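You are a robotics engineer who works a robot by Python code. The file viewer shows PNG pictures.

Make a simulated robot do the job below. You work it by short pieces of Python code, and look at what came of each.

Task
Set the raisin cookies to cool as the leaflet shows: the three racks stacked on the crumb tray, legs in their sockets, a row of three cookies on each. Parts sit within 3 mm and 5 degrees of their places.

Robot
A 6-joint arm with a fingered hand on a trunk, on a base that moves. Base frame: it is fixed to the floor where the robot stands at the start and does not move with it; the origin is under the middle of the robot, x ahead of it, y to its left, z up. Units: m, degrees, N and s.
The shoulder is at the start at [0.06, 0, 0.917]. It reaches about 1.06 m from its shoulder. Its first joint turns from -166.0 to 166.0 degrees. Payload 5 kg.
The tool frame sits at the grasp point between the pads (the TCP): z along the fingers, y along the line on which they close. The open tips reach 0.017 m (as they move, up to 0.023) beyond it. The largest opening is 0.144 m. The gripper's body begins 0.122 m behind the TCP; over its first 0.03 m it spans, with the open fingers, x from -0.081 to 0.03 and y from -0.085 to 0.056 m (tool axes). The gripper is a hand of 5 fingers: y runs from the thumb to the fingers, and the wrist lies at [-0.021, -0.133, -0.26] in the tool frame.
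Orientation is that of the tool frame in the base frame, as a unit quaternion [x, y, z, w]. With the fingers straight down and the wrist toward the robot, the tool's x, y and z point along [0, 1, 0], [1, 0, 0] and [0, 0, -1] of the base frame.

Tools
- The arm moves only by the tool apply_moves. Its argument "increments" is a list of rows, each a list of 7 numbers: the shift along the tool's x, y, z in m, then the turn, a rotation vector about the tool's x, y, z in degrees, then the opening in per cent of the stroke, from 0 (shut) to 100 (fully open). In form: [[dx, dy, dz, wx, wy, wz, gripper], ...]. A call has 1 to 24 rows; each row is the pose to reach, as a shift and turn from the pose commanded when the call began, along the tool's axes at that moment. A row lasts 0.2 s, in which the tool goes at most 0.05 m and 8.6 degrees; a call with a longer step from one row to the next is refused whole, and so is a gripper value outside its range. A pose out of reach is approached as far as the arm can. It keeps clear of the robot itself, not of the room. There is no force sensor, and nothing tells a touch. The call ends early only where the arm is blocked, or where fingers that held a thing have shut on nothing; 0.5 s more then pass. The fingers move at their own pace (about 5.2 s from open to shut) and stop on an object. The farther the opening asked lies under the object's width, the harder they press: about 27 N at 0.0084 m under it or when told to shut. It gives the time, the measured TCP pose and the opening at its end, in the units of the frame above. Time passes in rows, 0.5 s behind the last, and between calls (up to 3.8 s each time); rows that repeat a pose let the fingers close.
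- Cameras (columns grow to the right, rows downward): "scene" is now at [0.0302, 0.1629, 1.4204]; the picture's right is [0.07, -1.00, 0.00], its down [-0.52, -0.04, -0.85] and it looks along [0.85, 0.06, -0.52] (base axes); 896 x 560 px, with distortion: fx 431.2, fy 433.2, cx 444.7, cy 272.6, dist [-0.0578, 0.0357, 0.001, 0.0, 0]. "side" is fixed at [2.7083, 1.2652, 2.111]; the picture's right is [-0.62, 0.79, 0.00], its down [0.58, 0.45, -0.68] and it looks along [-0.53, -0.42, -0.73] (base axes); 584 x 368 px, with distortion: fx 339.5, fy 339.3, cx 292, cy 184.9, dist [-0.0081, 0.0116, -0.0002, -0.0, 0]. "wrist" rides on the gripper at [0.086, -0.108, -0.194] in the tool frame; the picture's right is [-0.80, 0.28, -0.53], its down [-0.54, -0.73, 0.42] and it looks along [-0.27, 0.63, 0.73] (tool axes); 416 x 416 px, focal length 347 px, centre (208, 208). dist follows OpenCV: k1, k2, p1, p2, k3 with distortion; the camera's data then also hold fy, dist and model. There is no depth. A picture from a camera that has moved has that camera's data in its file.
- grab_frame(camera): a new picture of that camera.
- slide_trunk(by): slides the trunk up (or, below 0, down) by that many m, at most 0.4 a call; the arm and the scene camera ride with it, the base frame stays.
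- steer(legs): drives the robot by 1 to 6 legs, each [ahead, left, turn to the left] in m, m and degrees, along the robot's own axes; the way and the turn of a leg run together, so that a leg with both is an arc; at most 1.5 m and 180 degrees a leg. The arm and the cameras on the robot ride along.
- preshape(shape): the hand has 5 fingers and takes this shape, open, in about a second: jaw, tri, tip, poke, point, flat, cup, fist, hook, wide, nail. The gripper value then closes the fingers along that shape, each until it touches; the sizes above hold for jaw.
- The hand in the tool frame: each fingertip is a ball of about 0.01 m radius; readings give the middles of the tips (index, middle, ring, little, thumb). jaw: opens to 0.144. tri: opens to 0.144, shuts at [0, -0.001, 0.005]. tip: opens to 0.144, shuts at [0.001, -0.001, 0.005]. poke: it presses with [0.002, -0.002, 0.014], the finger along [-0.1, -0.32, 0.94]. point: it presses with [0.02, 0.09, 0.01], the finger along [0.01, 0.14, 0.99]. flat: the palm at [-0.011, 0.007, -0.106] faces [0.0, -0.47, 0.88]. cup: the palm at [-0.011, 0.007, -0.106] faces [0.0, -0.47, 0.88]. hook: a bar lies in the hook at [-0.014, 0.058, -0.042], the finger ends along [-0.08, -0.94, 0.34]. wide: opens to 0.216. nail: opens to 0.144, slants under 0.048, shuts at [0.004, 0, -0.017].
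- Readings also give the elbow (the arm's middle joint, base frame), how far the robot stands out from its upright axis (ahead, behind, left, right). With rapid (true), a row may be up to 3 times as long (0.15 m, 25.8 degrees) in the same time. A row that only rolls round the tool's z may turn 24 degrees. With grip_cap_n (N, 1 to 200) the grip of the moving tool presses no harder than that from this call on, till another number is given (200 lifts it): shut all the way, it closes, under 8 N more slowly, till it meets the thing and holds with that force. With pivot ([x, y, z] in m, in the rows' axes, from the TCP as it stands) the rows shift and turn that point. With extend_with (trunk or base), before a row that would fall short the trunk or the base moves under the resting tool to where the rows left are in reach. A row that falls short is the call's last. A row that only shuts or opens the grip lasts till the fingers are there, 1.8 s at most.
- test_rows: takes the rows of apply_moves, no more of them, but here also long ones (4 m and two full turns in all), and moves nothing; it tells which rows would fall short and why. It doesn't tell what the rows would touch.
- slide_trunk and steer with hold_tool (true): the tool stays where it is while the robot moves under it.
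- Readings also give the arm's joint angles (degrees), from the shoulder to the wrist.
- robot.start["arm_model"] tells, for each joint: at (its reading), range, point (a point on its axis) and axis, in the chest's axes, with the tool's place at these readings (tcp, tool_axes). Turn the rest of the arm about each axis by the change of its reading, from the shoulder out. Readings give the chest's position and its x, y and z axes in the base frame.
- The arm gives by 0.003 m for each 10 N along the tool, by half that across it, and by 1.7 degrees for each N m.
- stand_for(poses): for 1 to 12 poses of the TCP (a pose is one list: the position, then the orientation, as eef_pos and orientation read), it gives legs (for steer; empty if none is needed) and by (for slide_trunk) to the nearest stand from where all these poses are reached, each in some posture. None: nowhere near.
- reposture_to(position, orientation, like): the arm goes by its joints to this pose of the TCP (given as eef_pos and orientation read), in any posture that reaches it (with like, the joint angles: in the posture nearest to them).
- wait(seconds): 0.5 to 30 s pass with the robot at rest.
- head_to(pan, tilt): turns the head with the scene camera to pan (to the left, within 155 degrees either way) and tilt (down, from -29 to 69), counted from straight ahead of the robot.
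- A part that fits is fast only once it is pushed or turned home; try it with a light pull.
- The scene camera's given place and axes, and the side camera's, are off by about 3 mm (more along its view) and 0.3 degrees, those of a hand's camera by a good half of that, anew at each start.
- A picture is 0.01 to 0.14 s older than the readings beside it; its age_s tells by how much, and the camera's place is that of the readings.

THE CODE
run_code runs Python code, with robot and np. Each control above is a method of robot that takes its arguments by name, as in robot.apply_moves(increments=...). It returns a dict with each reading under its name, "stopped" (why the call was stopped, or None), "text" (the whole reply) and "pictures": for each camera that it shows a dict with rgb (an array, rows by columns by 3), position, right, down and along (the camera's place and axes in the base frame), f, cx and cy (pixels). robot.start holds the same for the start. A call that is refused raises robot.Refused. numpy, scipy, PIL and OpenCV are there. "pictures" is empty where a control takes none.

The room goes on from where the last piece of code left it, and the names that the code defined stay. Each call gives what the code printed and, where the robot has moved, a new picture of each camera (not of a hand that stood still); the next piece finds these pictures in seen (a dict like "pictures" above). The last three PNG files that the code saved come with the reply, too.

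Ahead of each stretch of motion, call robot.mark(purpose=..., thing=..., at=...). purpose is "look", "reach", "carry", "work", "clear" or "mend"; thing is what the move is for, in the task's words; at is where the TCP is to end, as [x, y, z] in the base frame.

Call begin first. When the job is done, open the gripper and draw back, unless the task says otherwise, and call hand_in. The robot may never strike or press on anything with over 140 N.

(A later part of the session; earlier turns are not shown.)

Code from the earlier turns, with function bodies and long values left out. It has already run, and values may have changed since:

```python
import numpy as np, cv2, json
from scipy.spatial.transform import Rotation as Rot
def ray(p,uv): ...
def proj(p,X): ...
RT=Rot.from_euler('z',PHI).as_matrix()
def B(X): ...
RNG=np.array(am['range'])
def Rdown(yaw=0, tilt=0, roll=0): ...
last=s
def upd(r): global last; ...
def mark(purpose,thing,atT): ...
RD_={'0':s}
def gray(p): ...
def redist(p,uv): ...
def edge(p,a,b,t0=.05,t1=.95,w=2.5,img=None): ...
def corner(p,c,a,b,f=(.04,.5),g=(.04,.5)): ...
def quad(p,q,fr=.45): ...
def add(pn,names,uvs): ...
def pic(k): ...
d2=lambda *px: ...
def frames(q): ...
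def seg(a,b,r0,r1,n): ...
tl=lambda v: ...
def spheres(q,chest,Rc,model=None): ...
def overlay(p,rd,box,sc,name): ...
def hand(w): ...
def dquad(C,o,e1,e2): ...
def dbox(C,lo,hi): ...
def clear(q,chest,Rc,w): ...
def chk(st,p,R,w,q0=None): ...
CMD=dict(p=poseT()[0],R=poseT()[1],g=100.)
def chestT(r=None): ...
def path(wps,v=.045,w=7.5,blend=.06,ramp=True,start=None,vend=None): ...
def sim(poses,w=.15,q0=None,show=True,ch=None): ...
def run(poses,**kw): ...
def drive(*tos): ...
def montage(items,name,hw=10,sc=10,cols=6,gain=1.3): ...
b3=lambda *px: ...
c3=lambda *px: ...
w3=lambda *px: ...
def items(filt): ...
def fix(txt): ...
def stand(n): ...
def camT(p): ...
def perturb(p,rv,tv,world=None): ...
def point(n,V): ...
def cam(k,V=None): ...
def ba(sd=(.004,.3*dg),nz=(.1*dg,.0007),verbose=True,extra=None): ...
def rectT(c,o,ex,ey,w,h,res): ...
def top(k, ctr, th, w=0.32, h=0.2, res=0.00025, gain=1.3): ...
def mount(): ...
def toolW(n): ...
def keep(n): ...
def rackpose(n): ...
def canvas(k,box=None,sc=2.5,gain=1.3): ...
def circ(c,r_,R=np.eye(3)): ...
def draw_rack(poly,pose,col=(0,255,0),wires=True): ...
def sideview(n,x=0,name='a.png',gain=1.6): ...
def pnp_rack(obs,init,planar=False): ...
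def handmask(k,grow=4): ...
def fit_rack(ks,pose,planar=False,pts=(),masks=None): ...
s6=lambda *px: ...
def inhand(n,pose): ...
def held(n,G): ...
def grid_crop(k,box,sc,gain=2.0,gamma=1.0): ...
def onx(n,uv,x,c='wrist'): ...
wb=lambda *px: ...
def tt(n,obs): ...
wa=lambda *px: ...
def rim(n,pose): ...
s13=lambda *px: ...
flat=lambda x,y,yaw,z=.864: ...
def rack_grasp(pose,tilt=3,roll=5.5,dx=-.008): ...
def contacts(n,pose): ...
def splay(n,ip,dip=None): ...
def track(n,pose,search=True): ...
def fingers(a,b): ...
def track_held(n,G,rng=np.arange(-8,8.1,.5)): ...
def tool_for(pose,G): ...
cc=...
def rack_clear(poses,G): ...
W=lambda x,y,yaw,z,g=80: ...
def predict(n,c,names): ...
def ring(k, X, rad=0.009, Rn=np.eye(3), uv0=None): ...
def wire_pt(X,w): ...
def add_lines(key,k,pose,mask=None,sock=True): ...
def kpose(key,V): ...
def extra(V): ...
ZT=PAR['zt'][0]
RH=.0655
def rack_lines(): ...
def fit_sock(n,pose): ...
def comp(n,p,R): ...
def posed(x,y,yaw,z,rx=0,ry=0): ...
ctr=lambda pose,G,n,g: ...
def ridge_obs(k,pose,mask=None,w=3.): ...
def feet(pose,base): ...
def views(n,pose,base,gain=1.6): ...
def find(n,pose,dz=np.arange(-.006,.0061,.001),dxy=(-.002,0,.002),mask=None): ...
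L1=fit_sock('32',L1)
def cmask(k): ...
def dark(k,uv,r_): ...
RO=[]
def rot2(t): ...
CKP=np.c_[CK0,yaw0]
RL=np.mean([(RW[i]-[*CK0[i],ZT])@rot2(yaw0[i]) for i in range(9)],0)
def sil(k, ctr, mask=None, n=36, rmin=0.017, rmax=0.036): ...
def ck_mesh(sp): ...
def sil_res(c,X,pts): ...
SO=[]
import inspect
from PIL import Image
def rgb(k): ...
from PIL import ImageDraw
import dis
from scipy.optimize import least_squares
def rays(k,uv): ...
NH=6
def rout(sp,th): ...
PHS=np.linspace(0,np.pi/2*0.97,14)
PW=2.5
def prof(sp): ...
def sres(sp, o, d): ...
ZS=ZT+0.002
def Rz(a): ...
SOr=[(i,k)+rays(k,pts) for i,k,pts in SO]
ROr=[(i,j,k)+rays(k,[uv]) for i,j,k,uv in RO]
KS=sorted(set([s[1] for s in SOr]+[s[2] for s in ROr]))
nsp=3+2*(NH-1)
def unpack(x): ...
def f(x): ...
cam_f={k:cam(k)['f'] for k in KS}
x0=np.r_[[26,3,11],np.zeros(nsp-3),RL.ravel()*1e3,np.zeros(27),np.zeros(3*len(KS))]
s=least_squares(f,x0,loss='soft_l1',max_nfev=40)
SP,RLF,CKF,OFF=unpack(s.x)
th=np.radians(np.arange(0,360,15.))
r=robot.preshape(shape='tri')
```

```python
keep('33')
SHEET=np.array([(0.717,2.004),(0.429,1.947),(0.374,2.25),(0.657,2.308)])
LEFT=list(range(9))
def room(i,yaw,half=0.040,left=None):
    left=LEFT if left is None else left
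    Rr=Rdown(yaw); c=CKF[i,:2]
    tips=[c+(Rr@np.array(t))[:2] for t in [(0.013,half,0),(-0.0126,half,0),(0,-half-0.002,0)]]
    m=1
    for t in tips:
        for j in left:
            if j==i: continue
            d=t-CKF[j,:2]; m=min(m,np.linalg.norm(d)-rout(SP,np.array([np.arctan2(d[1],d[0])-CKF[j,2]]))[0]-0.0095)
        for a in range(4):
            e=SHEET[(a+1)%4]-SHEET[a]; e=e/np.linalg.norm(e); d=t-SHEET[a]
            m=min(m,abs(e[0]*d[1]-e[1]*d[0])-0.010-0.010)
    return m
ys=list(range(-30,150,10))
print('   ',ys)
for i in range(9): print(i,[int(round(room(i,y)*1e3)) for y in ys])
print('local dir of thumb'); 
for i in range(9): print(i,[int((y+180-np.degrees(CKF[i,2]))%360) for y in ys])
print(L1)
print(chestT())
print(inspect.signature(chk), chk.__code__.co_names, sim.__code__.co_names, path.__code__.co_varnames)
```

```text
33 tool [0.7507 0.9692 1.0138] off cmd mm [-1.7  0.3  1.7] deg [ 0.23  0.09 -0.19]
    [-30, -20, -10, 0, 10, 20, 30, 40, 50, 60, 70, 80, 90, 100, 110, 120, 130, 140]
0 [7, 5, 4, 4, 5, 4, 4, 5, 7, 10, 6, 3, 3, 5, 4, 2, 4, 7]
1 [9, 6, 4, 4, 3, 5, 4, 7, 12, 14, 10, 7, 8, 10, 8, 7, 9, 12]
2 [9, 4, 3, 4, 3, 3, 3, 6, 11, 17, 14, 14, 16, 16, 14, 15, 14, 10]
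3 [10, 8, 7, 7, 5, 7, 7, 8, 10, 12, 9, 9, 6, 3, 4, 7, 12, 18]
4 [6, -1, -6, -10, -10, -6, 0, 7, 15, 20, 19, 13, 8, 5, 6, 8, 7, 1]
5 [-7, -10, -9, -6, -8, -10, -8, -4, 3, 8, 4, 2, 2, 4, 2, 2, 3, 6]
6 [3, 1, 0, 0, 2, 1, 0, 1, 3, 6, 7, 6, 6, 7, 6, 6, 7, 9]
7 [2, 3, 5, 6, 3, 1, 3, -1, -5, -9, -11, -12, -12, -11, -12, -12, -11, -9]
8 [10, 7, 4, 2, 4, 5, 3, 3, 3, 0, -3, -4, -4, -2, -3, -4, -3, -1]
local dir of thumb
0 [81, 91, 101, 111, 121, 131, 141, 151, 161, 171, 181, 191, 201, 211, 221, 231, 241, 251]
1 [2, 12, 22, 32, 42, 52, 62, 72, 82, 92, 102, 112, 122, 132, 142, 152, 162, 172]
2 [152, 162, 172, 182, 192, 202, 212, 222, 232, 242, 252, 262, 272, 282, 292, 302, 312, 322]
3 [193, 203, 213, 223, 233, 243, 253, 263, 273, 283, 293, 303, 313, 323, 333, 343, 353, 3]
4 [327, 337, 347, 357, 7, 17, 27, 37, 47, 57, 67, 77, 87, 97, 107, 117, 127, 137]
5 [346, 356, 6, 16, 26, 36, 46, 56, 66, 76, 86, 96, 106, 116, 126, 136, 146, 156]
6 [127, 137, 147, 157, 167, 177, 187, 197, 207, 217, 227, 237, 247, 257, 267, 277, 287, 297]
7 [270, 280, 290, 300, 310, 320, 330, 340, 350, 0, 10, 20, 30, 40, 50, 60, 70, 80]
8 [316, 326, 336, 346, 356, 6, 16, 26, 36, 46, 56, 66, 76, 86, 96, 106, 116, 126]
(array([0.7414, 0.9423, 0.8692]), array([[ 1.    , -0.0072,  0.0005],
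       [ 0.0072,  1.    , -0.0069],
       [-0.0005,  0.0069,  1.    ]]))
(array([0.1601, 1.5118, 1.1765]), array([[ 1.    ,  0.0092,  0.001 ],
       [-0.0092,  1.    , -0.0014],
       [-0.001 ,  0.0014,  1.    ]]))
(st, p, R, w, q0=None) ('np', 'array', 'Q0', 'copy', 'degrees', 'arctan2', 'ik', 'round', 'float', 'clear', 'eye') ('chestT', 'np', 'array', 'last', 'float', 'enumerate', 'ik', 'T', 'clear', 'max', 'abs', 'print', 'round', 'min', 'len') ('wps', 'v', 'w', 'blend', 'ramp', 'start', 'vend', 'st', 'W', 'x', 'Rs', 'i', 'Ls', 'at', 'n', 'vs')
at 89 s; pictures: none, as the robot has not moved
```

```python
ch=chestT()
DECK1=L1[0]+L1[1]@np.array([0,0,RH]); print(DECK1)
for dy in (-0.079,0,0.079):
    for yaw in (-40,-50,-60,-70,-80,-90):
        print(dy,yaw,chk(ch[0],DECK1+[0,dy,0.018],Rdown(yaw),0.05))
for i in (0,1,2):
    print(i,chk(ch[0],np.r_[CKF[i,:2],ZS+0.017],Rdown(60),0.06))
c=CKF[0,:2]
wps=[(np.array([0.765,1.03,1.10]),Rdown(0,2,4),90),(np.array([0.77,1.60,1.10]),Rdown(35),55),(np.r_[c+[0.005,-0.02],0.99],Rdown(60),40),(np.r_[c,0.91],Rdown(60),40)]
ps=path(wps); print(len(ps)); sim(ps,0.15)
```

```text
[0.7415 0.9418 0.9347]
-0.079 -40 (array([ 55.,  56.,   0.,  57.,   8.,  37., -36.]), 0.0, [(0.041, 'towerleaf', 20), (0.084, 'gus1', 21)])
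-0.079 -50 (array([ 53.,  55.,   0.,  60.,  -4.,  33., -14.]), 0.0, [(0.049, 'towerleaf', 20), (0.091, 'gus1', 21)])
-0.079 -60 (array([ 51.,  54.,   0.,  61., -20.,  33.,   8.]), 0.0, [(0.059, 'towerleaf', 20), (0.096, 'gus1', 165)])
-0.079 -70 (array([ 49.,  55.,   0.,  60., -33.,  37.,  27.]), 0.0, [(0.071, 'towerleaf', 20), (0.091, 'gus1', 148)])
-0.079 -80 (array([ 47.,  56.,   0.,  58., -43.,  44.,  41.]), 0.0, [(0.08, 'gus1', 148), (0.08, 'towerleaf', 165)])
-0.079 -90 (array([ 46.,  59.,   0.,  53., -50.,  54.,  50.]), 0.0, [(0.071, 'gus1', 148), (0.086, 'towerleaf', 165)])
0 -40 (array([ 51.,  45.,   0.,  78.,  11.,  25., -32.]), 0.0, [(0.042, 'towerleaf', 20), (0.084, 'gus1', 21)])
0 -50 (array([49., 44.,  0., 79., -8., 23., -3.]), 0.0, [(0.05, 'towerleaf', 20), (0.091, 'gus1', 21)])
0 -60 (array([ 47.,  44.,   0.,  79., -28.,  25.,  24.]), 0.0, [(0.06, 'towerleaf', 20), (0.092, 'gus1', 148)])
0 -70 (array([ 45.,  44.,   0.,  78., -42.,  31.,  44.]), 0.0, [(0.072, 'towerleaf', 20), (0.082, 'gus1', 148)])
0 -80 (array([ 43.,  46.,   0.,  76., -51.,  40.,  56.]), 0.0, [(0.074, 'gus1', 148), (0.08, 'towerleaf', 165)])
0 -90 (array([ 41.,  48.,   0.,  72., -55.,  49.,  64.]), 0.0, [(0.067, 'gus1', 148), (0.087, 'towerleaf', 165)])
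0.079 -40 (array([ 46.,  36.,   0.,  93.,  10.,  17., -23.]), 0.0, [(0.042, 'towerleaf', 20), (0.084, 'gus1', 21)])
0.079 -50 (array([ 44.,  36.,   0.,  93., -19.,  17.,  15.]), 0.0, [(0.05, 'towerleaf', 20), (0.091, 'gus1', 21)])
0.079 -60 (array([ 41.,  36.,   0.,  93., -42.,  22.,  44.]), 0.0, [(0.06, 'towerleaf', 20), (0.092, 'gus1', 148)])
0.079 -70 (array([ 39.,  37.,   0.,  92., -53.,  30.,  60.]), 0.0, [(0.073, 'towerleaf', 20), (0.082, 'gus1', 148)])
0.079 -80 (array([ 37.,  38.,   0.,  89., -58.,  39.,  69.]), 0.0, [(0.074, 'gus1', 148), (0.081, 'towerleaf', 165)])
0.079 -90 (array([ 36.,  40.,   0.,  85., -60.,  48.,  75.]), 0.0, [(0.067, 'gus1', 148), (0.087, 'towerleaf', 165)])
0 (array([-49.,  41.,   0.,  97.,  46.,  10., -60.]), 0.0, [(0.199, 'wall', 152), (0.22, 'pressleaf', 12)])
1 (array([ -55.,   34.,    0.,  110.,  100.,    3., -105.]), 0.0, [(0.232, 'pressleaf', 46), (0.279, 'wall', 152)])
2 (array([-62.,  29.,   0., 119.,  18.,  -6., -13.]), 0.0, [(0.25, 'pressleaf', 33), (0.304, 'gus2', 0)])
29
0 [0.755 0.983 1.032] [ 54.  53.   0.  52.  15.  74. -86.] 0.0 (0.07, 'towerleaf', 117)
1 [0.76  1.009 1.066] [ 52.  46.   0.  59.  15.  72. -84.] 0.0 (0.072, 'towerleaf', 117)
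2 [0.764 1.041 1.089] [ 50.  40.   0.  66.  16.  69. -84.] 0.0 (0.067, 'wall', 152)
3 [0.765 1.08  1.099] [ 48.  34.   0.  73.  17.  67. -84.] 0.0 (0.063, 'wall', 152)
4 [0.766 1.125 1.1  ] [ 45.  30.   0.  80.  19.  64. -85.] 0.0 (0.06, 'wall', 152)
5 [0.766 1.169 1.1  ] [ 42.  25.   0.  87.  21.  61. -86.] 0.0 (0.057, 'wall', 152)
6 [0.767 1.214 1.1  ] [ 39.  21.   0.  93.  23.  59. -87.] 0.0 (0.054, 'wall', 152)
7 [0.767 1.258 1.1  ] [ 36.  18.   0.  97.  24.  57. -87.] 0.0 (0.052, 'wall', 152)
8 [0.767 1.303 1.1  ] [ 32.  15.   0. 102.  25.  55. -87.] 0.0 (0.05, 'wall', 152)
9 [0.768 1.347 1.1  ] [ 28.  12.   0. 105.  26.  53. -86.] 0.0 (0.048, 'wall', 152)
10 [0.768 1.392 1.1  ] [ 23.  10.   0. 108.  27.  50. -84.] 0.0 (0.046, 'wall', 152)
11 [0.769 1.436 1.1  ] [ 19.   8.   0. 111.  27.  48. -82.] 0.0 (0.045, 'wall', 152)
12 [0.769 1.481 1.1  ] [ 14.   7.   0. 112.  28.  46. -80.] 0.0 (0.044, 'wall', 152)
13 [0.769 1.525 1.1  ] [  9.   6.   0. 113.  27.  44. -77.] 0.0 (0.043, 'wall', 152)
14 [0.768 1.569 1.099] [  4.   6.   0. 114.  27.  42. -74.] 0.0 (0.043, 'wall', 152)
15 [0.764 1.613 1.094] [ -1.   5.   0. 114.  27.  40. -72.] 0.0 (0.048, 'wall', 152)
16 [0.754 1.655 1.086] [ -6.   6.   0. 115.  28.  37. -69.] 0.0 (0.058, 'wall', 152)
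17 [0.742 1.697 1.076] [-11.   6.   0. 117.  28.  34. -66.] 0.0 (0.062, 'pressleaf', 117)
18 [0.731 1.738 1.066] [-16.   7.   0. 117.  29.  31. -64.] 0.0 (0.059, 'pressleaf', 117)
19 [0.719 1.78  1.056] [-21.   9.   0. 117.  29.  28. -61.] 0.0 (0.075, 'pressleaf', 117)
20 [0.707 1.821 1.045] [-26.  11.   0. 116.  29.  26. -57.] 0.0 (0.104, 'pressleaf', 117)
21 [0.695 1.863 1.035] [-31.  13.   0. 114.  28.  24. -54.] 0.0 (0.12, 'wall', 152)
22 [0.683 1.905 1.025] [-35.  16.   0. 112.  27.  22. -51.] 0.0 (0.133, 'wall', 152)
23 [0.671 1.946 1.015] [-39.  20.   0. 109.  25.  21. -47.] 0.0 (0.146, 'wall', 152)
24 [0.659 1.988 1.004] [-43.  23.   0. 105.  23.  21. -44.] 0.0 (0.159, 'wall', 152)
25 [0.649 2.024 0.988] [-46.  27.   0. 101.  22.  20. -42.] 0.0 (0.171, 'wall', 152)
26 [0.642 2.049 0.961] [-48.  32.   0.  99.  24.  17. -42.] 0.0 (0.179, 'wall', 152)
27 [0.639 2.061 0.929] [-49.  36.   0.  98.  29.  14. -45.] 0.0 (0.182, 'wall', 152)
28 [0.638 2.066 0.91 ] [-50.  38.   0.  97.  34.  12. -48.] 0.0 (0.183, 'wall', 152)
rows 29 min clear (0.043, 'wall', 152, 13) max joint step 7.5 ik err 0.0 end q [-50.  38.   0.  97.  34.  12. -48.]
at 89 s; pictures: none, as the robot has not moved
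```

```python
print(RNG)
for i in range(9):
    for yaw in (-50,-30,-10,20):
        print(i,yaw,chk(ch[0],np.r_[CKF[i,:2],ZS+0.017],Rdown(yaw),0.06,q0=np.array([-55,45,0,90,-60,60,90.]))[:2])
ys=list(range(-70,30,5))
print('   ',ys)
order=[0,1,2,3,4,5,6,7,8]
for n_,i in enumerate(order): print(i,[int(round(room(i,y,left=order[n_:])*1e3)) for y in ys])
```

```text
[[-164.  164.]
 [ -84.  118.]
 [   0.    0.]
 [   2.  147.]
 [-164.  164.]
 [-164.  164.]
 [-172.  172.]]
0 -50 (array([-64.,  64.,   0.,  54., -63.,  97.,  95.]), 0.0)
0 -30 (array([-64.,  55.,   0.,  70., -63.,  76.,  95.]), 0.0)
0 -10 (array([-63.,  49.,   0.,  83., -65.,  57.,  92.]), 0.0)
0 20 (array([-58.,  42.,   0.,  95., -69.,  29.,  84.]), 0.0)
1 -50 (array([-69.,  56.,   0.,  70., -60.,  92., 106.]), 0.0)
1 -30 (array([-70.,  49.,   0.,  83., -62.,  75., 103.]), 0.0)
1 -10 (array([-69.,  43.,   0.,  94., -67.,  57., 101.]), 0.0)
1 20 (array([-65.,  36.,   0., 106., -78.,  31.,  98.]), 0.0)
2 -50 (array([-76.,  50.,   0.,  79., -57.,  91., 113.]), 0.0)
2 -30 (array([-77.,  44.,   0.,  91., -61.,  75., 110.]), 0.0)
2 -10 (array([-77.,  39.,   0., 101., -67.,  59., 108.]), 0.0)
2 20 (array([-73.,  32.,   0., 114., -81.,  35., 107.]), 0.0)
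3 -50 (array([-68.,  86.,   0.,  12., -74., 121.,  76.]), 0.0075)
3 -30 (array([-68.,  68.,   0.,  46., -65.,  90.,  84.]), 0.0)
3 -10 (array([-67.,  58.,   0.,  64., -63.,  67.,  84.]), 0.0)
3 20 (array([-64.,  50.,   0.,  81., -61.,  37.,  75.]), 0.0)
4 -50 (array([-73.,  70.,   0.,  42., -66., 110.,  94.]), 0.0)
4 -30 (array([-74.,  60.,   0.,  62., -63.,  87.,  95.]), 0.0)
4 -10 (array([-74.,  52.,   0.,  76., -64.,  67.,  93.]), 0.0)
4 20 (array([-70.,  44.,   0.,  91., -68.,  38.,  87.]), 0.0)
5 -50 (array([-78.,  66.,   0.,  51., -63., 108., 101.]), 0.0)
5 -30 (array([-80.,  57.,   0.,  67., -62.,  88., 100.]), 0.0)
5 -10 (array([-80.,  50.,   0.,  81., -64.,  69.,  98.]), 0.0)
5 20 (array([-77.,  41.,   0.,  96., -70.,  42.,  94.]), 0.0)
6 -50 (array([-70.,  86.,   0.,  12., -67., 109.,  86.]), 0.05)
6 -30 (array([-71.,  86.,   0.,  12., -68., 102.,  73.]), 0.0241)
6 -10 (array([-71.,  80.,   0.,  23., -64.,  88.,  65.]), 0.0)
6 20 (array([-67.,  62.,   0.,  58., -55.,  48.,  62.]), 0.0)
7 -50 (array([-76.,  86.,   0.,  12., -70., 117.,  86.]), 0.0375)
7 -30 (array([-77.,  86.,   0.,  12., -71., 110.,  73.]), 0.0121)
7 -10 (array([-77.,  71.,   0.,  41., -64.,  84.,  77.]), 0.0)
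7 20 (array([-74.,  57.,   0.,  67., -59.,  49.,  72.]), 0.0)
8 -50 (array([-81.,  86.,   0.,  12., -75., 129.,  83.]), 0.0151)
8 -30 (array([-82.,  74.,   0.,  36., -67., 105.,  86.]), 0.0)
8 -10 (array([-82.,  61.,   0.,  59., -63.,  80.,  88.]), 0.0)
8 20 (array([-80.,  51.,   0.,  79., -64.,  49.,  83.]), 0.0)
    [-70, -65, -60, -55, -50, -45, -40, -35, -30, -25, -20, -15, -10, -5, 0, 5, 10, 15, 20, 25]
0 [3, 4, 6, 8, 11, 13, 10, 9, 7, 6, 5, 4, 4, 4, 4, 5, 5, 5, 4, 4]
1 [8, 9, 11, 13, 15, 17, 19, 20, 18, 15, 12, 9, 7, 5, 4, 3, 3, 4, 5, 6]
2 [17, 19, 21, 21, 22, 21, 18, 16, 13, 11, 9, 7, 6, 5, 4, 3, 3, 3, 4, 4]
3 [12, 14, 17, 20, 18, 16, 14, 12, 10, 9, 8, 7, 7, 7, 7, 6, 5, 5, 7, 7]
4 [24, 26, 27, 23, 20, 16, 13, 9, 6, 2, -1, -3, -6, -8, -10, -11, -10, -9, -6, -3]
5 [2, 4, 5, 7, 10, 12, 16, 19, 19, 17, 15, 13, 12, 11, 10, 9, 9, 9, 10, 11]
6 [6, 7, 8, 9, 11, 9, 7, 5, 3, 2, 1, 1, 0, 0, 0, 1, 2, 1, 1, 0]
7 [-12, -11, -10, -9, -7, -5, -3, -1, 2, 5, 8, 11, 13, 10, 7, 5, 3, 2, 1, 2]
8 [-3, -3, -2, 0, 1, 3, 5, 8, 10, 13, 11, 9, 8, 7, 6, 5, 5, 5, 6, 6]
at 89 s; pictures: none, as the robot has not moved
```

```python
c=CKF[0,:2]
wps=[(np.array([0.765,1.03,1.08]),Rdown(-2,2,4),90),(np.array([0.775,1.66,1.08]),Rdown(-28),50),(np.r_[c+[0.005,-0.02],0.99],Rdown(-35),40),(np.r_[c,0.905],Rdown(-35),40)]
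ps=path(wps); print(len(ps)); sim(ps,0.15)
```

```text
29
0 [0.756 0.985 1.03 ] [ 54.  52.   0.  54.  16.  73. -86.] 0.0 (0.071, 'towerleaf', 117)
1 [0.761 1.016 1.058] [ 52.  44.   0.  63.  17.  68. -83.] 0.0 (0.071, 'wall', 125)
2 [0.764 1.053 1.074] [ 49.  37.   0.  72.  18.  62. -79.] 0.0 (0.068, 'wall', 125)
3 [0.766 1.095 1.08 ] [ 46.  31.   0.  81.  20.  56. -75.] 0.0 (0.066, 'wall', 125)
4 [0.767 1.139 1.08 ] [ 43.  25.   0.  90.  21.  49. -70.] 0.0 (0.066, 'wall', 125)
5 [0.767 1.183 1.08 ] [ 39.  20.   0.  97.  22.  44. -64.] 0.0 (0.065, 'wall', 125)
6 [0.768 1.227 1.08 ] [ 35.  16.   0. 103.  21.  38. -56.] 0.0 (0.065, 'wall', 125)
7 [0.769 1.271 1.08 ] [ 30.  12.   0. 108.  18.  33. -46.] 0.0 (0.064, 'wall', 125)
8 [0.77  1.315 1.08 ] [ 24.   8.   0. 113.  12.  29. -33.] 0.0 (0.064, 'wall', 125)
9 [0.77  1.359 1.08 ] [ 19.   6.   0. 116.   2.  26. -17.] 0.0 (0.064, 'wall', 125)
10 [0.771 1.404 1.08 ] [ 12.   4.   0. 118. -11.  25.   2.] 0.0 (0.064, 'wall', 125)
11 [0.772 1.448 1.08 ] [  6.   3.   0. 120. -24.  27.  21.] 0.0 (0.064, 'wall', 125)
12 [0.772 1.492 1.08 ] [ -1.   3.   0. 120. -36.  30.  37.] 0.0 (0.064, 'wall', 125)
13 [0.773 1.536 1.08 ] [ -8.   3.   0. 119. -45.  34.  49.] 0.0 (0.064, 'wall', 125)
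14 [0.774 1.58  1.08 ] [-14.   5.   0. 117. -51.  40.  58.] 0.0 (0.064, 'wall', 125)
15 [0.773 1.624 1.079] [-20.   7.   0. 115. -55.  45.  64.] 0.0 (0.066, 'wall', 125)
16 [0.768 1.667 1.076] [-26.   9.   0. 112. -58.  50.  69.] 0.0 (0.072, 'wall', 125)
17 [0.758 1.709 1.069] [-31.  12.   0. 111. -60.  55.  74.] 0.0 (0.082, 'wall', 125)
18 [0.744 1.749 1.059] [-36.  14.   0. 109. -61.  58.  78.] 0.0 (0.097, 'wall', 125)
19 [0.73 1.79 1.05] [-41.  17.   0. 106. -62.  62.  82.] 0.0 (0.111, 'wall', 125)
20 [0.716 1.831 1.04 ] [-45.  21.   0. 103. -63.  66.  84.] 0.0 (0.126, 'wall', 125)
21 [0.702 1.872 1.031] [-50.  25.   0.  99. -63.  69.  86.] 0.0 (0.14, 'wall', 125)
22 [0.688 1.913 1.021] [-53.  29.   0.  94. -63.  73.  87.] 0.0 (0.154, 'wall', 125)
23 [0.675 1.953 1.012] [-57.  33.   0.  88. -63.  77.  88.] 0.0 (0.169, 'wall', 125)
24 [0.661 1.994 1.002] [-60.  39.   0.  81. -64.  82.  88.] 0.0 (0.183, 'wall', 125)
25 [0.649 2.028 0.984] [-62.  44.   0.  75. -64.  85.  88.] 0.0 (0.195, 'wall', 125)
26 [0.642 2.051 0.956] [-64.  49.   0.  70. -64.  86.  89.] 0.0 (0.203, 'wall', 125)
27 [0.639 2.061 0.924] [-64.  53.   0.  68. -63.  84.  92.] 0.0 (0.206, 'wall', 125)
28 [0.638 2.066 0.905] [-65.  55.   0.  67. -63.  83.  93.] 0.0 (0.207, 'wall', 125)
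rows 29 min clear (0.064, 'wall', 125, 7) max joint step 18.7 ik err 0.0 end q [-65.  55.   0.  67. -63.  83.  93.]
at 89 s; pictures: none, as the robot has not moved
```

```python
c=CKF[0,:2]
wps=[(np.array([0.765,1.05,1.10]),Rdown(-4,2,4),88),(np.array([0.775,1.66,1.09]),Rdown(-28),50),(np.r_[c+[0.005,-0.02],0.99],Rdown(-35),40),(np.r_[c,0.908],Rdown(-35),40)]
ps=path(wps); sim(ps,0.15,show=False)
mark('reach','raisin cookie',[c[0],c[1],ZS+0.021])
r=run(ps); print(last['text'])
```

```text
rows 29 min clear (0.064, 'wall', 125, 9) max joint step 17.6 ik err 0.0 end q [-65.  55.   0.  67. -63.  84.  93.]
Traceback (most recent call last):
  File "code102", line 5, in <module>
    r=run(ps); print(last['text'])
  File "code15", line 38, in run
    r=upd(robot.apply_moves(increments=rows(part),**kw))
                                       ~~~~^^^^^^
TypeError: 'int' object is not callable
at 89 s; pictures: none, as the robot has not moved
```

```python
import types
def gnames(fn):
    out=set()
    def rec(co):
        for ins in dis.get_instructions(co):
            if ins.opname in('LOAD_GLOBAL','STORE_GLOBAL'): out.add(ins.argval)
        for k_ in co.co_consts:
            if isinstance(k_,types.CodeType): rec(k_)
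    rec(fn.__code__); return out
import builtins
use={}
for n_,v_ in list(globals().items()):
    if isinstance(v_,types.FunctionType) and v_.__code__.co_filename.startswith('code'):
        for g_ in gnames(v_):
            if not hasattr(builtins,g_): use.setdefault(g_,[]).append(n_)
for g_ in sorted(use): 
    v_=globals().get(g_)
    print(g_,type(v_).__name__,(v_.__code__.co_filename if isinstance(v_,types.FunctionType) else ''),use[g_][:8])
dis.dis(run)
```

```text
ist function code12 ['edge']
unpack function code96 ['f']
upd function code7 ['run', 'drive']
wire_pt function code79 ['extra']
 34           RESUME                   0

 35           LOAD_GLOBAL              1 (int + NULL)
              LOAD_GLOBAL              2 (np)
              LOAD_ATTR                5 (ceil + NULL|self)
              LOAD_GLOBAL              7 (len + NULL)
              LOAD_FAST                0 (poses)
              CALL                     1
              LOAD_CONST               1 (24)
              BINARY_OP               11 (/)
              CALL                     1
              CALL                     1
              STORE_FAST               2 (n)
              LOAD_GLOBAL              1 (int + NULL)
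              LOAD_GLOBAL              2 (np)
              LOAD_ATTR                5 (ceil + NULL|self)
              LOAD_GLOBAL              7 (len + NULL)
              LOAD_FAST                0 (poses)
              CALL                     1
              LOAD_FAST                2 (n)
              BINARY_OP               11 (/)
              CALL                     1
              CALL                     1
              STORE_FAST               3 (m)

 36           LOAD_GLOBAL              9 (range + NULL)
              LOAD_CONST               2 (0)
              LOAD_GLOBAL              7 (len + NULL)
              LOAD_FAST                0 (poses)
              CALL                     1
              LOAD_FAST                3 (m)
              CALL                     3
              GET_ITER
      L1:     FOR_ITER               150 (to L3)
              STORE_FAST               4 (i)

 37           LOAD_FAST_LOAD_FAST      4 (poses, i)
              LOAD_FAST_LOAD_FAST     67 (i, m)
              BINARY_OP                0 (+)
              BINARY_SLICE
              STORE_FAST               5 (part)

 38           LOAD_GLOBAL             11 (upd + NULL)
              LOAD_GLOBAL             12 (robot)
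              LOAD_ATTR               14 (apply_moves)
              PUSH_NULL
              LOAD_CONST              26 (())
              LOAD_CONST               3 ('increments')
              LOAD_GLOBAL             17 (rows + NULL)
              LOAD_FAST                5 (part)
              CALL                     1
              BUILD_MAP                1
              LOAD_FAST                1 (kw)
              DICT_MERGE               1
              CALL_FUNCTION_EX         1
              CALL                     1
              STORE_FAST               6 (r)

 39           LOAD_GLOBAL             18 (CMD)
              LOAD_ATTR               21 (update + NULL|self)
              LOAD_GLOBAL              2 (np)
              LOAD_ATTR               23 (array + NULL|self)
              LOAD_FAST                5 (part)
              LOAD_CONST               4 (-1)
              BINARY_SUBSCR
              LOAD_CONST               2 (0)
              BINARY_SUBSCR
              LOAD_GLOBAL             24 (float)
              CALL                     2
              LOAD_FAST                5 (part)
              LOAD_CONST               4 (-1)
              BINARY_SUBSCR
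              LOAD_CONST               5 (1)
              BINARY_SUBSCR
              LOAD_FAST                5 (part)
              LOAD_CONST               4 (-1)
              BINARY_SUBSCR
              LOAD_CONST               6 (2)
              BINARY_SUBSCR
              LOAD_CONST               7 (('p', 'R', 'g'))
              CALL_KW                  3
              POP_TOP

 40           LOAD_FAST                6 (r)
              LOAD_CONST               8 ('stopped')
              BINARY_SUBSCR
              TO_BOOL
              POP_JUMP_IF_TRUE         2 (to L2)
              JUMP_BACKWARD          126 (to L1)

 41   L2:     LOAD_GLOBAL             27 (print + NULL)
              LOAD_CONST               9 ('STOPPED')
              LOAD_FAST                6 (r)
              LOAD_CONST              10 ('text')
              BINARY_SUBSCR
              CALL                     2
              POP_TOP
              LOAD_GLOBAL             29 (RuntimeError + NULL)
              LOAD_CONST               8 ('stopped')
              CALL                     1
              RAISE_VARARGS            1

 36   L3:     END_FOR
              POP_TOP

 42           LOAD_GLOBAL             31 (poseT + NULL)
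              CALL                     0
              UNPACK_SEQUENCE          2
              STORE_FAST_STORE_FAST  120 (p, R)
              LOAD_FAST                7 (p)
              LOAD_GLOBAL             18 (CMD)
              LOAD_CONST              11 ('p')
              BINARY_SUBSCR
              BINARY_OP               10 (-)
              LOAD_CONST              12 (1000)
              BINARY_OP                5 (*)
              STORE_FAST               9 (ep)
              LOAD_GLOBAL             32 (Rot)
              LOAD_ATTR               35 (from_matrix + NULL|self)
              LOAD_FAST                8 (R)
              LOAD_GLOBAL             18 (CMD)
              LOAD_CONST              13 ('R')
              BINARY_SUBSCR
              LOAD_ATTR               36 (T)
              BINARY_OP                4 (@)
              CALL                     1
              LOAD_ATTR               39 (as_rotvec + NULL|self)
              LOAD_CONST              14 (True)
              LOAD_CONST              15 (('degrees',))
              CALL_KW                  1
              STORE_FAST              10 (er)

 43           LOAD_GLOBAL             40 (HIST)
              LOAD_ATTR               43 (append + NULL|self)
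              LOAD_GLOBAL             18 (CMD)
              LOAD_CONST              11 ('p')
              BINARY_SUBSCR
              LOAD_ATTR               45 (copy + NULL|self)
              CALL                     0
              LOAD_GLOBAL             18 (CMD)
              LOAD_CONST              13 ('R')
              BINARY_SUBSCR
              LOAD_ATTR               45 (copy + NULL|self)
              CALL                     0
              LOAD_GLOBAL             46 (LOG)
              LOAD_CONST               4 (-1)
              BINARY_SUBSCR
              BUILD_TUPLE              3
              CALL                     1
              POP_TOP

 44           LOAD_GLOBAL             27 (print + NULL)
              LOAD_CONST              16 ('t')
              LOAD_FAST_CHECK          6 (r)
              LOAD_CONST              16 ('t')
              BINARY_SUBSCR
              LOAD_CONST              17 ('at')
              LOAD_FAST                7 (p)
              LOAD_CONST              18 ('err mm')
              LOAD_GLOBAL              2 (np)
              LOAD_ATTR               49 (round + NULL|self)
              LOAD_FAST                9 (ep)
              LOAD_CONST               5 (1)
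              CALL                     2
              LOAD_CONST              19 ('deg')
              LOAD_GLOBAL              2 (np)
              LOAD_ATTR               49 (round + NULL|self)
              LOAD_FAST               10 (er)
              LOAD_CONST               6 (2)
              CALL                     2
              LOAD_CONST              20 ('w')
              LOAD_FAST                6 (r)
              LOAD_CONST              21 ('grip_width')
              BINARY_SUBSCR
              LOAD_CONST              22 ('q')
              LOAD_FAST                6 (r)
              LOAD_CONST              23 ('joint angles')
              BINARY_SUBSCR
              LOAD_CONST              24 ('chest z')
              LOAD_FAST                6 (r)
              LOAD_CONST              25 ('chest position')
              BINARY_SUBSCR
              LOAD_CONST               6 (2)
              BINARY_SUBSCR
              CALL                    14
              POP_TOP

 45           LOAD_FAST                6 (r)
              RETURN_VALUE
at 89 s; pictures: none, as the robot has not moved
```

```python
for g_ in sorted(use): 
    v_=globals().get(g_)
    if isinstance(v_,types.FunctionType):
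        if int(v_.__code__.co_filename[4:])>=90: print('F',g_,v_.__code__.co_filename,use[g_])
    elif not isinstance(v_,types.ModuleType): print(g_,type(v_).__name__,np.shape(v_) if isinstance(v_,np.ndarray) else (v_ if isinstance(v_,(int,float,str)) else ''),use[g_][:6])
print(RT)
```

```text
ARM list  ['spheres', 'clear', 'handmask']
AX ndarray (7, 3) ['fk', 'frames']
CKF ndarray (9, 3) ['room']
CKP ndarray (9, 3) ['unpack']
CMD dict  ['keep', 'path', 'run', 'drive']
CMDS dict  ['keep', 'comp']
CN dict  ['fix']
CT dict  ['cam']
ConvexHull type  ['sil_res']
ENV dict  ['clear', 'rack_clear']
G tuple  ['W']
HIST list  ['run']
KS list  ['f']
LEFT list  ['room']
LOBS list  ['add_lines', 'extra']
LOG list  ['upd', 'run']
NH int 6 ['rout']
OBS dict  ['add', 'items', 'fix', 'ba']
P ndarray (7, 3) ['fk', 'frames']
PAR dict  ['cam', 'ba', 'rackpose', 'draw_rack', 'predict', 'add_lines']
PHI float64 -0.9040805525330626 ['baseT']
PHS ndarray (14,) ['prof']
PH_ ndarray (9,) ['ck_mesh']
PICS dict  ['keep', 'pic', 'toolW']
PW float 2.5 ['prof']
Q0 ndarray (7,) ['fk', 'frames', 'chk']
R0 ndarray (3, 3) ['fk', 'tl']
RA float 0.135 ['rack_lines', 'ridge_obs']
RBW float 0.07 ['rack_lines', 'ridge_obs', 'rim', 'rack_grasp', 'contacts']
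RD ndarray (3, 3) ['Rdown']
RD_ dict  ['keep', 'cam', 'sideview', 'handmask', 'contacts', 'splay']
RH float 0.0655 ['rack_lines', 'fit_rack', 'rim', 'rack_grasp', 'contacts', 'track_held']
RIMR float 0.0022 ['ridge_obs']
RNG ndarray (7, 2) ['ik']
ROr list  ['f']
RT ndarray (3, 3) ['T', 'B', 'poseT', 'chestT']
Rot type  ['fk', 'ik', 'Rdown', 'poseT', 'tcp_after', 'keep']
F Rz code95 ['f']
SHEET ndarray (4, 2) ['room']
SOBS list  ['add_lines', 'extra']
SOr list  ['f']
SP ndarray (13,) ['room']
STAND dict  ['stand']
Slerp type  ['path']
TCP0 ndarray (3,) ['fk', 'tl']
TH_ ndarray (48,) ['ck_mesh']
WS list  ['keep', 'mount']
ZS float64 0.8632159091710537 ['f']
a_ float64 0.1259657910550299 ['add_lines', 'fit_sock', 'feet', 'views']
b_ float64 0.06101857984709847 ['add_lines', 'fit_sock', 'feet', 'views']
cam_f dict  ['f']
dg float 0.017453292519943295 ['ba']
h_ float64 0.07905163664124694 ['add_lines', 'fit_sock']
last dict  ['upd', 'baseT', 'poseT', 'keep', 'chestT', 'sim']
Traceback (most recent call last):
  File "code104", line 4, in <module>
    if int(v_.__code__.co_filename[4:])>=90: print('F',g_,v_.__code__.co_filename,use[g_])
       ~~~^^^^^^^^^^^^^^^^^^^^^^^^^^^^^
at 89 s; pictures: none, as the robot has not moved
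```

```python
def rows(poses):
    p0,R0c=CMD['p'],CMD['R']
    return [[float(v) for v in np.r_[R0c.T@(np.array(p)-p0),Rot.from_matrix(R0c.T@R).as_rotvec(degrees=True),g]] for p,R,g in poses]
for g_ in sorted(use): 
    v_=globals().get(g_)
    if g_[0].isupper(): continue
    if isinstance(v_,types.FunctionType):
        fn=v_.__code__.co_filename
        if fn.startswith('code') and int(fn[4:])>=90: print('F',g_,fn,use[g_])
    elif not isinstance(v_,types.ModuleType): print(g_,type(v_).__name__,use[g_][:6])
print(' '.join(sorted(g for g in use if g[0].islower())))
print(robot.test_rows(increments=rows(ps[:24]))['text'])
```

```text
a_ float64 ['add_lines', 'fit_sock', 'feet', 'views']
b_ float64 ['add_lines', 'fit_sock', 'feet', 'views']
cam_f dict ['f']
dg float ['ba']
h_ float64 ['add_lines', 'fit_sock']
last dict ['upd', 'baseT', 'poseT', 'keep', 'chestT', 'sim']
nsp int ['unpack']
F prof code95 ['sres']
robot Robot ['mark', 'keep', 'run', 'drive']
F rout code95 ['sres', 'room']
F rows code105 ['run']
seen dict ['keep']
F sres code95 ['f']
F unpack code96 ['f']
a_ add b_ baseT cam camR camT cam_f canvas chestT circ clear cmask comp copy corner cv2 dg dis draw_rack edge fit_rack fk flat frames gray grid_crop h_ hand handmask held ik inhand kpose last least_squares leg mount ndi np nsp onx perturb pic point poseT prof proj rack_lines ray rectT redist ridge_obs ring robot rout rows seen seg spheres sres stand tl toolW tool_for tri types uc undist unpack upd wire_pt
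every row is in reach
fingertips at the last pose, as now bent (base frame): [[1.97, 0.595, 1.012], [1.944, 0.593, 1.01], [1.913, 0.683, 1.094], [1.897, 0.683, 1.102], [1.944, 0.758, 1.013]]
at 89 s; pictures: scene, wrist, side
```

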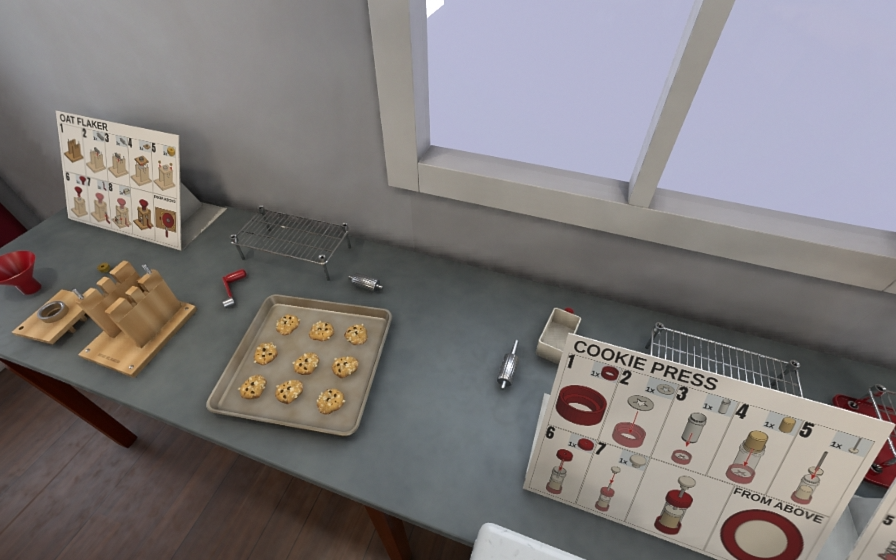

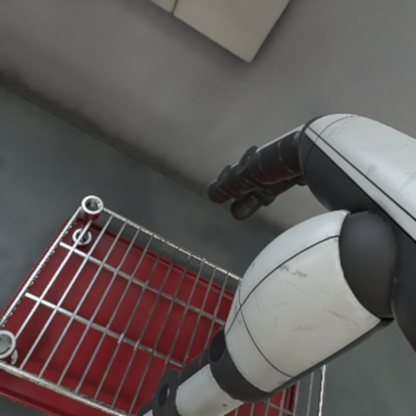

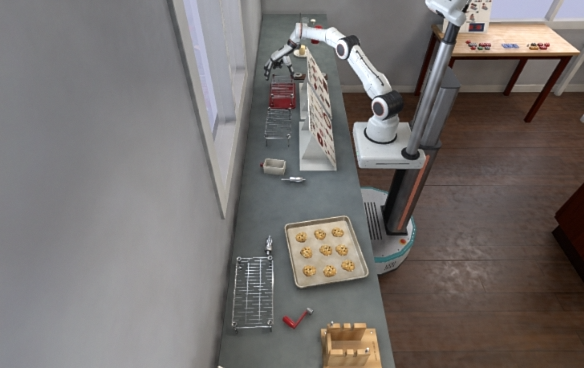

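```python
print(use['dis'],use['types'])
print(B(ps[23][0]))
mark('reach','raisin cookie',[CKF[0,0],CKF[0,1],ZS+0.021])
r=run(ps); print(last['text'])
```

```text
['gnames'] ['gnames']
[1.9504 0.6751 1.0148]
t 96.2 at [0.6385 2.0657 0.9089] err mm [ 0.7 -0.3  0.9] deg [0.07 0.09 0.12] w 0.059 q [-64.5, 53.7, 0.0, 68.3, -63.0, 82.6, 93.0] chest z 1.1758
t: 96.2
eef_pos: [2.0182, 0.7757, 0.9089]
orientation: [1.0, 0.029, 0.0, -0.001]
grip_width: 0.059
shape: tri
fingertips: [[0.0123, 0.039, 0.0054], [-0.012, 0.0389, 0.006], [-0.0345, -0.009, -0.0791], [-0.0521, -0.0122, -0.0878], [0.0003, -0.0411, 0.0033]]
joint angles: [-64.5, 53.7, 0.0, 68.3, -63.0, 82.6, 93.0]
elbow: [1.6262, 0.8277, 1.3532]
joints allow a turn about the tool's z of: [40.0, -70.0]
trunk travel left (down, up): [-0.585, 0.005]
robot x, y, heading: [1.2875, 0.8106, -52.5]
stands out: [0.55, 0.319, 0.718, 0.319]
chest position: [1.2912, 0.8122, 1.1758]
chest axes: [[0.6112, -0.7915, -0.0006], [0.7915, 0.6112, -0.0023], [0.0022, 0.0009, 1.0]]
head pan, tilt: [20.0, 47.0]
at 96 s; pictures: scene, wrist, side
```

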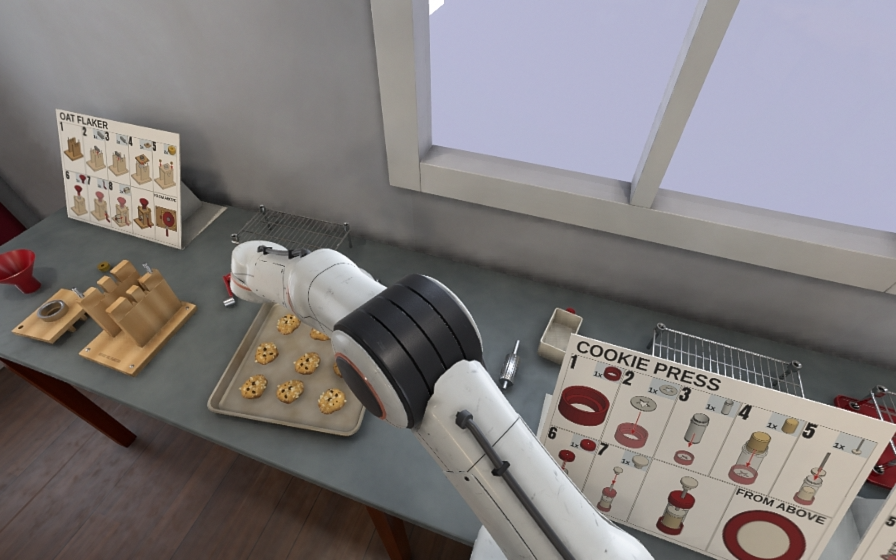

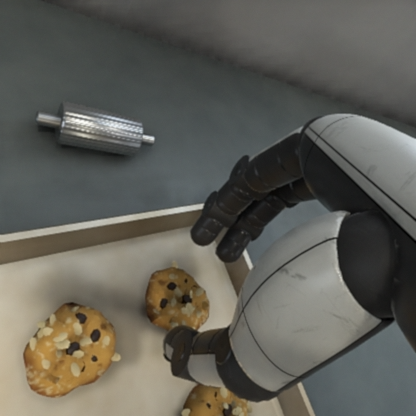

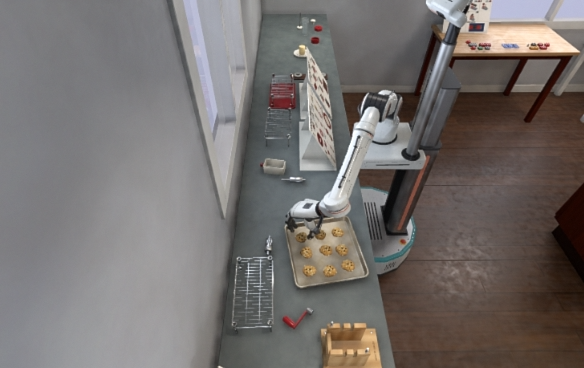

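```python
keep('34')
def ckpose(i): return (np.r_[CKF[i,:2],ZS],Rz(CKF[i,2]))
def ckdraw(poly,pose,col=(0,255,0)):
    th=np.linspace(0,2*np.pi,61); rr=rout(SP,th)
    poly(pose[0]+np.c_[rr*np.cos(th),rr*np.sin(th),np.full(61,SP[1])]@pose[1].T,col)
    for x in RLF: poly(circ(pose[0]+pose[1]@x,0.001,pose[1]),(0,255,255))
def tipsT(n):
    p,R=toolW(n); return p+np.array(RD_[n]['fingertips'])[[0,1,4]]@R.T
def tipdraw(poly,n):
    c=cam((n,'wrist')); Rc=np.array([c['right'],c['down'],c['along']]).T
    for t in tipsT(n): poly(circ(t,0.01,Rc),(255,0,255))
im,poly=canvas(('34','wrist'),(10,190,270,416),5,1.5)
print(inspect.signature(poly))
for i in (0,1,3): ckdraw(poly,ckpose(i))
tipdraw(poly,'34')
(im if isinstance(im,Image.Image) else Image.fromarray(im)).save('a.png')
```

```text
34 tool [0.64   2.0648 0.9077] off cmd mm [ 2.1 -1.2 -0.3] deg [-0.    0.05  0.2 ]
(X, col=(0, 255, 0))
at 96 s; pictures: a.png
```

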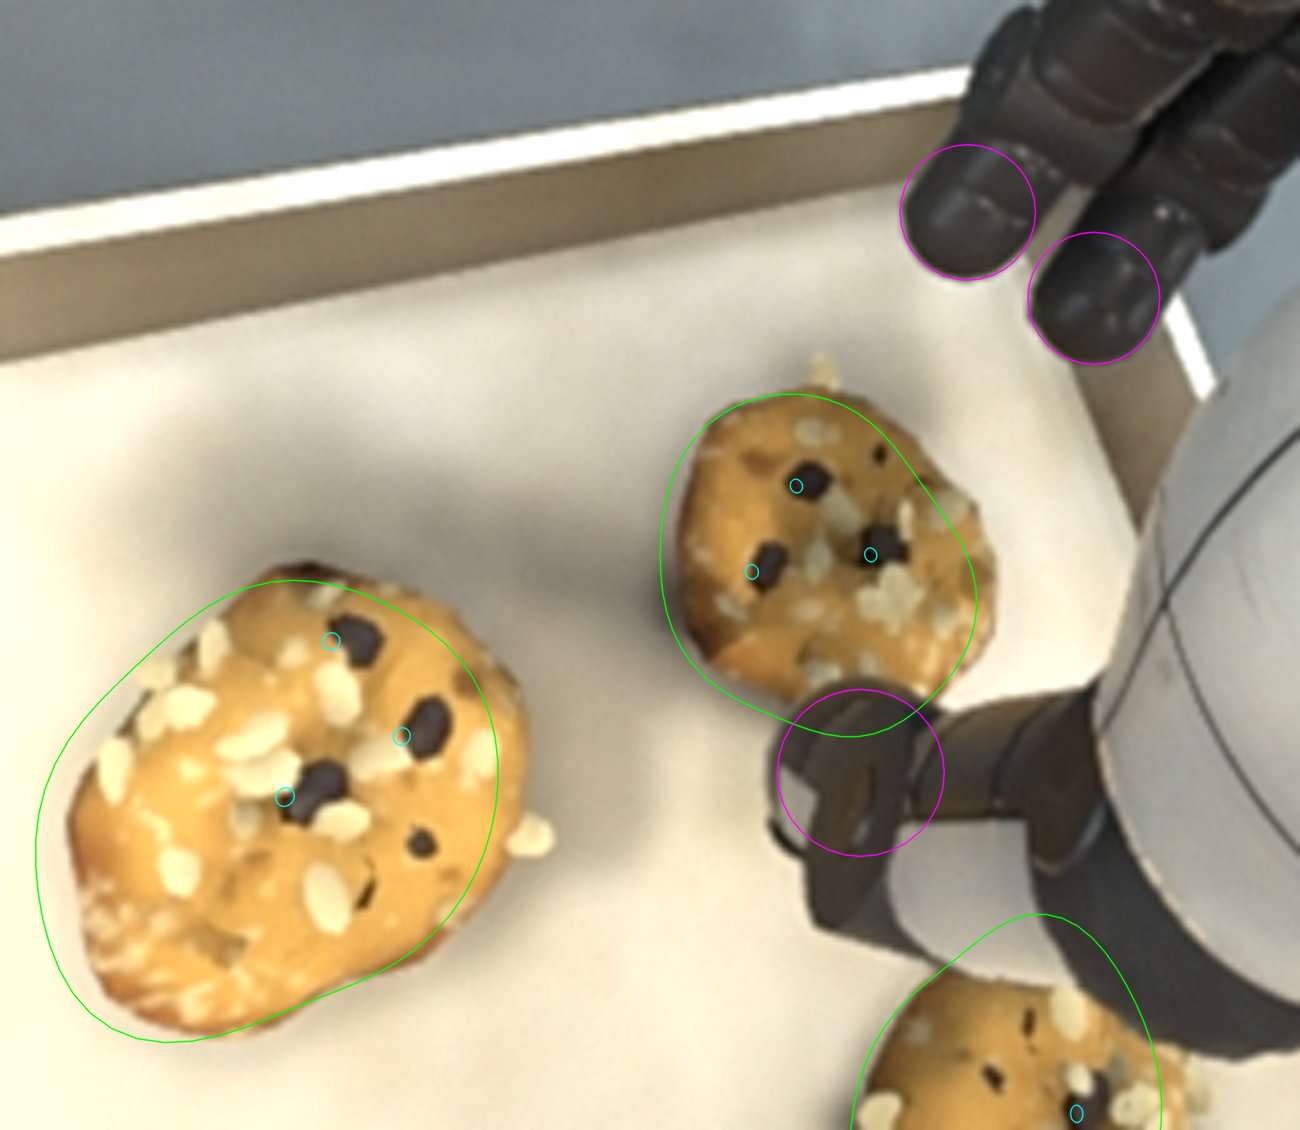

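```python
import scipy.ndimage as ndi
def ckobs(k,pose,hm=True,search=7):
    """raisin centroids and outline points near predicted pose"""
    c=cam(k); a=rgb(k).astype(float); sm=ndi.gaussian_filter(a,(0.6,0.6,0))
    chrom=np.log((sm[...,0]+5)/(sm[...,2]+5)); lum=sm[...,0]
    uv=proj(c,pose[0]+RLF@pose[1].T); scale=c['f']/np.linalg.norm(pose[0]-c['position'])
    dk=ndi.gaussian_filter(np.log(a[...,0]+5),0.002*scale)-ndi.gaussian_filter(np.log(a[...,0]+5),0.004*scale)
    best=min(((ndi.map_coordinates(dk,(uv+[dx,dy])[:,::-1].T,order=1,cval=0).sum(),dx,dy) for dx in np.arange(-search,search+.1,.5) for dy in np.arange(-search,search+.1,.5)))
    sh=np.array(best[1:]); rs=[]
    yy,xx=np.mgrid[:a.shape[0],:a.shape[1]]
    for j,u in enumerate(uv+sh):
        if not(5<u[0]<a.shape[1]-5 and 5<u[1]<a.shape[0]-5): continue
        for it in range(3):
            dd=np.hypot(xx-u[0],yy-u[1]); m=dd<0.0052*scale; bgm=(dd>0.0045*scale)&(dd<0.007*scale)
            bg=np.median(lum[bgm]); lo=lum[m].min(); w=np.clip((0.7*bg+0.3*lo-lum)/(0.4*(bg-lo)+1e-6),0,1)*m
            if w.sum()<1: break
            u=np.array([(w*xx).sum(),(w*yy).sum()])/w.sum()
        if w.sum()>=1 and lo<0.6*bg and np.median(chrom[bgm])>0.45: rs.append((j,u))
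    # outline: search along image normals of the model silhouette
    th=np.linspace(0,2*np.pi,120,endpoint=False); zs,ss=prof(SP); rr=rout(SP,th)
    X=np.vstack([np.c_[rr*s*np.cos(th),rr*s*np.sin(th),np.full(120,z)] for z,s in zip(zs,ss)])
    U=proj(c,pose[0]+X@pose[1].T)+sh; cen=proj(c,(pose[0]+pose[1]@[0,0,0.004])[None])[0]+sh
    an=np.arctan2(*(U-cen).T[::-1]); rad=np.linalg.norm(U-cen,axis=1); pts=[]
    for t in np.linspace(-np.pi,np.pi,60,endpoint=False):
        m=np.abs((an-t+np.pi)%(2*np.pi)-np.pi)<0.05; r0=rad[m].max(); e=np.array([np.cos(t),np.sin(t)])
        s=np.arange(-5,5.01,0.25); Q=cen+(r0+s)[:,None]*e
        if Q.min()<1 or Q[:,0].max()>a.shape[1]-2 or Q[:,1].max()>a.shape[0]-2: continue
        v=ndi.map_coordinates(chrom,Q[:,::-1].T,order=1); col=np.array([ndi.map_coordinates(sm[...,q],Q[:,::-1].T,order=1) for q in range(3)]).T
        vi,vo=np.median(v[:8]),np.median(v[-6:]); 
        if vi<0.75 or vo>0.42: continue
        if hm and col[-6:,1].mean()<62: continue
        bl=col[:,2]; mid=(np.median(bl[-6:])+bl[:28].min())/2; ii=np.nonzero((bl[:-1]<mid)&(bl[1:]>=mid))[0]
        if len(ii)==0: continue
        i0=ii[-1]; pts.append(Q[i0]+(Q[i0+1]-Q[i0])*(mid-bl[i0])/(bl[i0+1]-bl[i0]))
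    return rs,np.array(pts).reshape(-1,2)
def ckres(k,pose,ob):
    c=cam(k) if isinstance(k,tuple) else k; o=np.array(c['position']); out=[]; sig=np.linalg.norm(pose[0]-o)/c['f']
    for j,d in ob[0]: out.append(np.cross(pose[0]+pose[1]@RLF[j]-o,d)/(0.3*sig))
    if len(ob[1]): out.append(sres(SP,(o-pose[0])@pose[1],ob[1]@pose[1])/(1.0*sig))
    return np.concatenate(out) if out else np.zeros(0)
def asrays(k,ob):
    c=cam(k); return [(j,ray(c,u)) for j,u in ob[0]],np.array([ray(c,u) for u in ob[1]]).reshape(-1,3)
def ckfit(k,pose,free=(0,1,5),ob=None,**kw):
    c=cam(k)
    for it in range(2 if ob is None else 1):
        o2=ckobs(k,pose,**kw) if ob is None else ob; orr=asrays(k,o2)
        def mk(x):
            v=np.zeros(6); v[list(free)]=x; return (pose[0]+v[:3]*1e-3,Rot.from_rotvec(v[3:],degrees=True).as_matrix()@pose[1])
        s=least_squares(lambda x:ckres(c,mk(x),orr),np.zeros(len(free)),loss='soft_l1'); pose=mk(s.x)
    return pose,o2,float(np.sqrt(np.mean(s.fun**2)))
k=('34','wrist'); obs={}
im,poly=canvas(k,(10,190,270,416),5,1.5); dr=ImageDraw.Draw(im)
for i in (0,3):
    pz,ob,e=ckfit(k,ckpose(i)); obs[i]=ob; ckdraw(poly,pz)
    print(i,(pz[0]-ckpose(i)[0])*1e3,np.degrees(np.arctan2(pz[1][1,0],pz[1][0,0])-CKF[i,2]),len(ob[0]),len(ob[1]),e)
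    for u in list(ob[1])+[u for j,u in ob[0]]:
        x,y=(u+0.5-[10,190])*5; dr.ellipse((x-2,y-2,x+2,y+2),fill=(255,0,0))
im.save('a.png')
orr={i:asrays(k,obs[i]) for i in obs}; cc=cam(k)
s=least_squares(lambda x:np.concatenate([ckres(cc,(ckpose(i)[0]+x*1e-3,ckpose(i)[1]),orr[i]) for i in obs]),np.zeros(3),loss='soft_l1'); print(s.x,np.sqrt(np.mean(s.fun**2)))
```

```text
Traceback (most recent call last):
  File "code108", line 52, in <module>
    im,poly=canvas(k,(10,190,270,416),5,1.5); dr=ImageDraw.Draw(im)
                                                 ~~~~~~~~~~~~~~^^^^
AttributeError: 'numpy.ndarray' object has no attribute '_ensure_mutable'
at 96 s; pictures: none, as the robot has not moved
```

```python
def dots(im,ob,box,sc):
    for u in list(ob[1])+[u for j,u in ob[0]]:
        x,y=(u+0.5-box[:2])*sc; cv2.circle(im,(int(x),int(y)),2,(255,0,0),-1)
box=(10,190,270,416)
im,poly=canvas(k,box,5,1.5)
for i in (0,3):
    pz,ob,e=ckfit(k,ckpose(i)); obs[i]=ob; ckdraw(poly,pz)
    print(i,(pz[0]-ckpose(i)[0])*1e3,np.degrees(np.arctan2(pz[1][1,0],pz[1][0,0])-CKF[i,2]),len(ob[0]),len(ob[1]),e)
    dots(im,ob,box,5)
Image.fromarray(im).save('a.png')
orr={i:asrays(k,obs[i]) for i in obs}; cc=cam(k)
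s=least_squares(lambda x:np.concatenate([ckres(cc,(ckpose(i)[0]+x*1e-3,ckpose(i)[1]),orr[i]) for i in obs]),np.zeros(3),loss='soft_l1'); print(s.x,np.sqrt(np.mean(s.fun**2)))
```

```text
0 [ 0.5154 -1.9601  0.    ] 0.733035398253265 3 31 1.0916013264847018
3 [ 0.099  -3.3676  0.    ] 1.4520746013963015 3 36 0.6592283085733934
[ 0.595  -3.788  -2.6506] 1.0717363940013256
at 96 s; pictures: a.png
```

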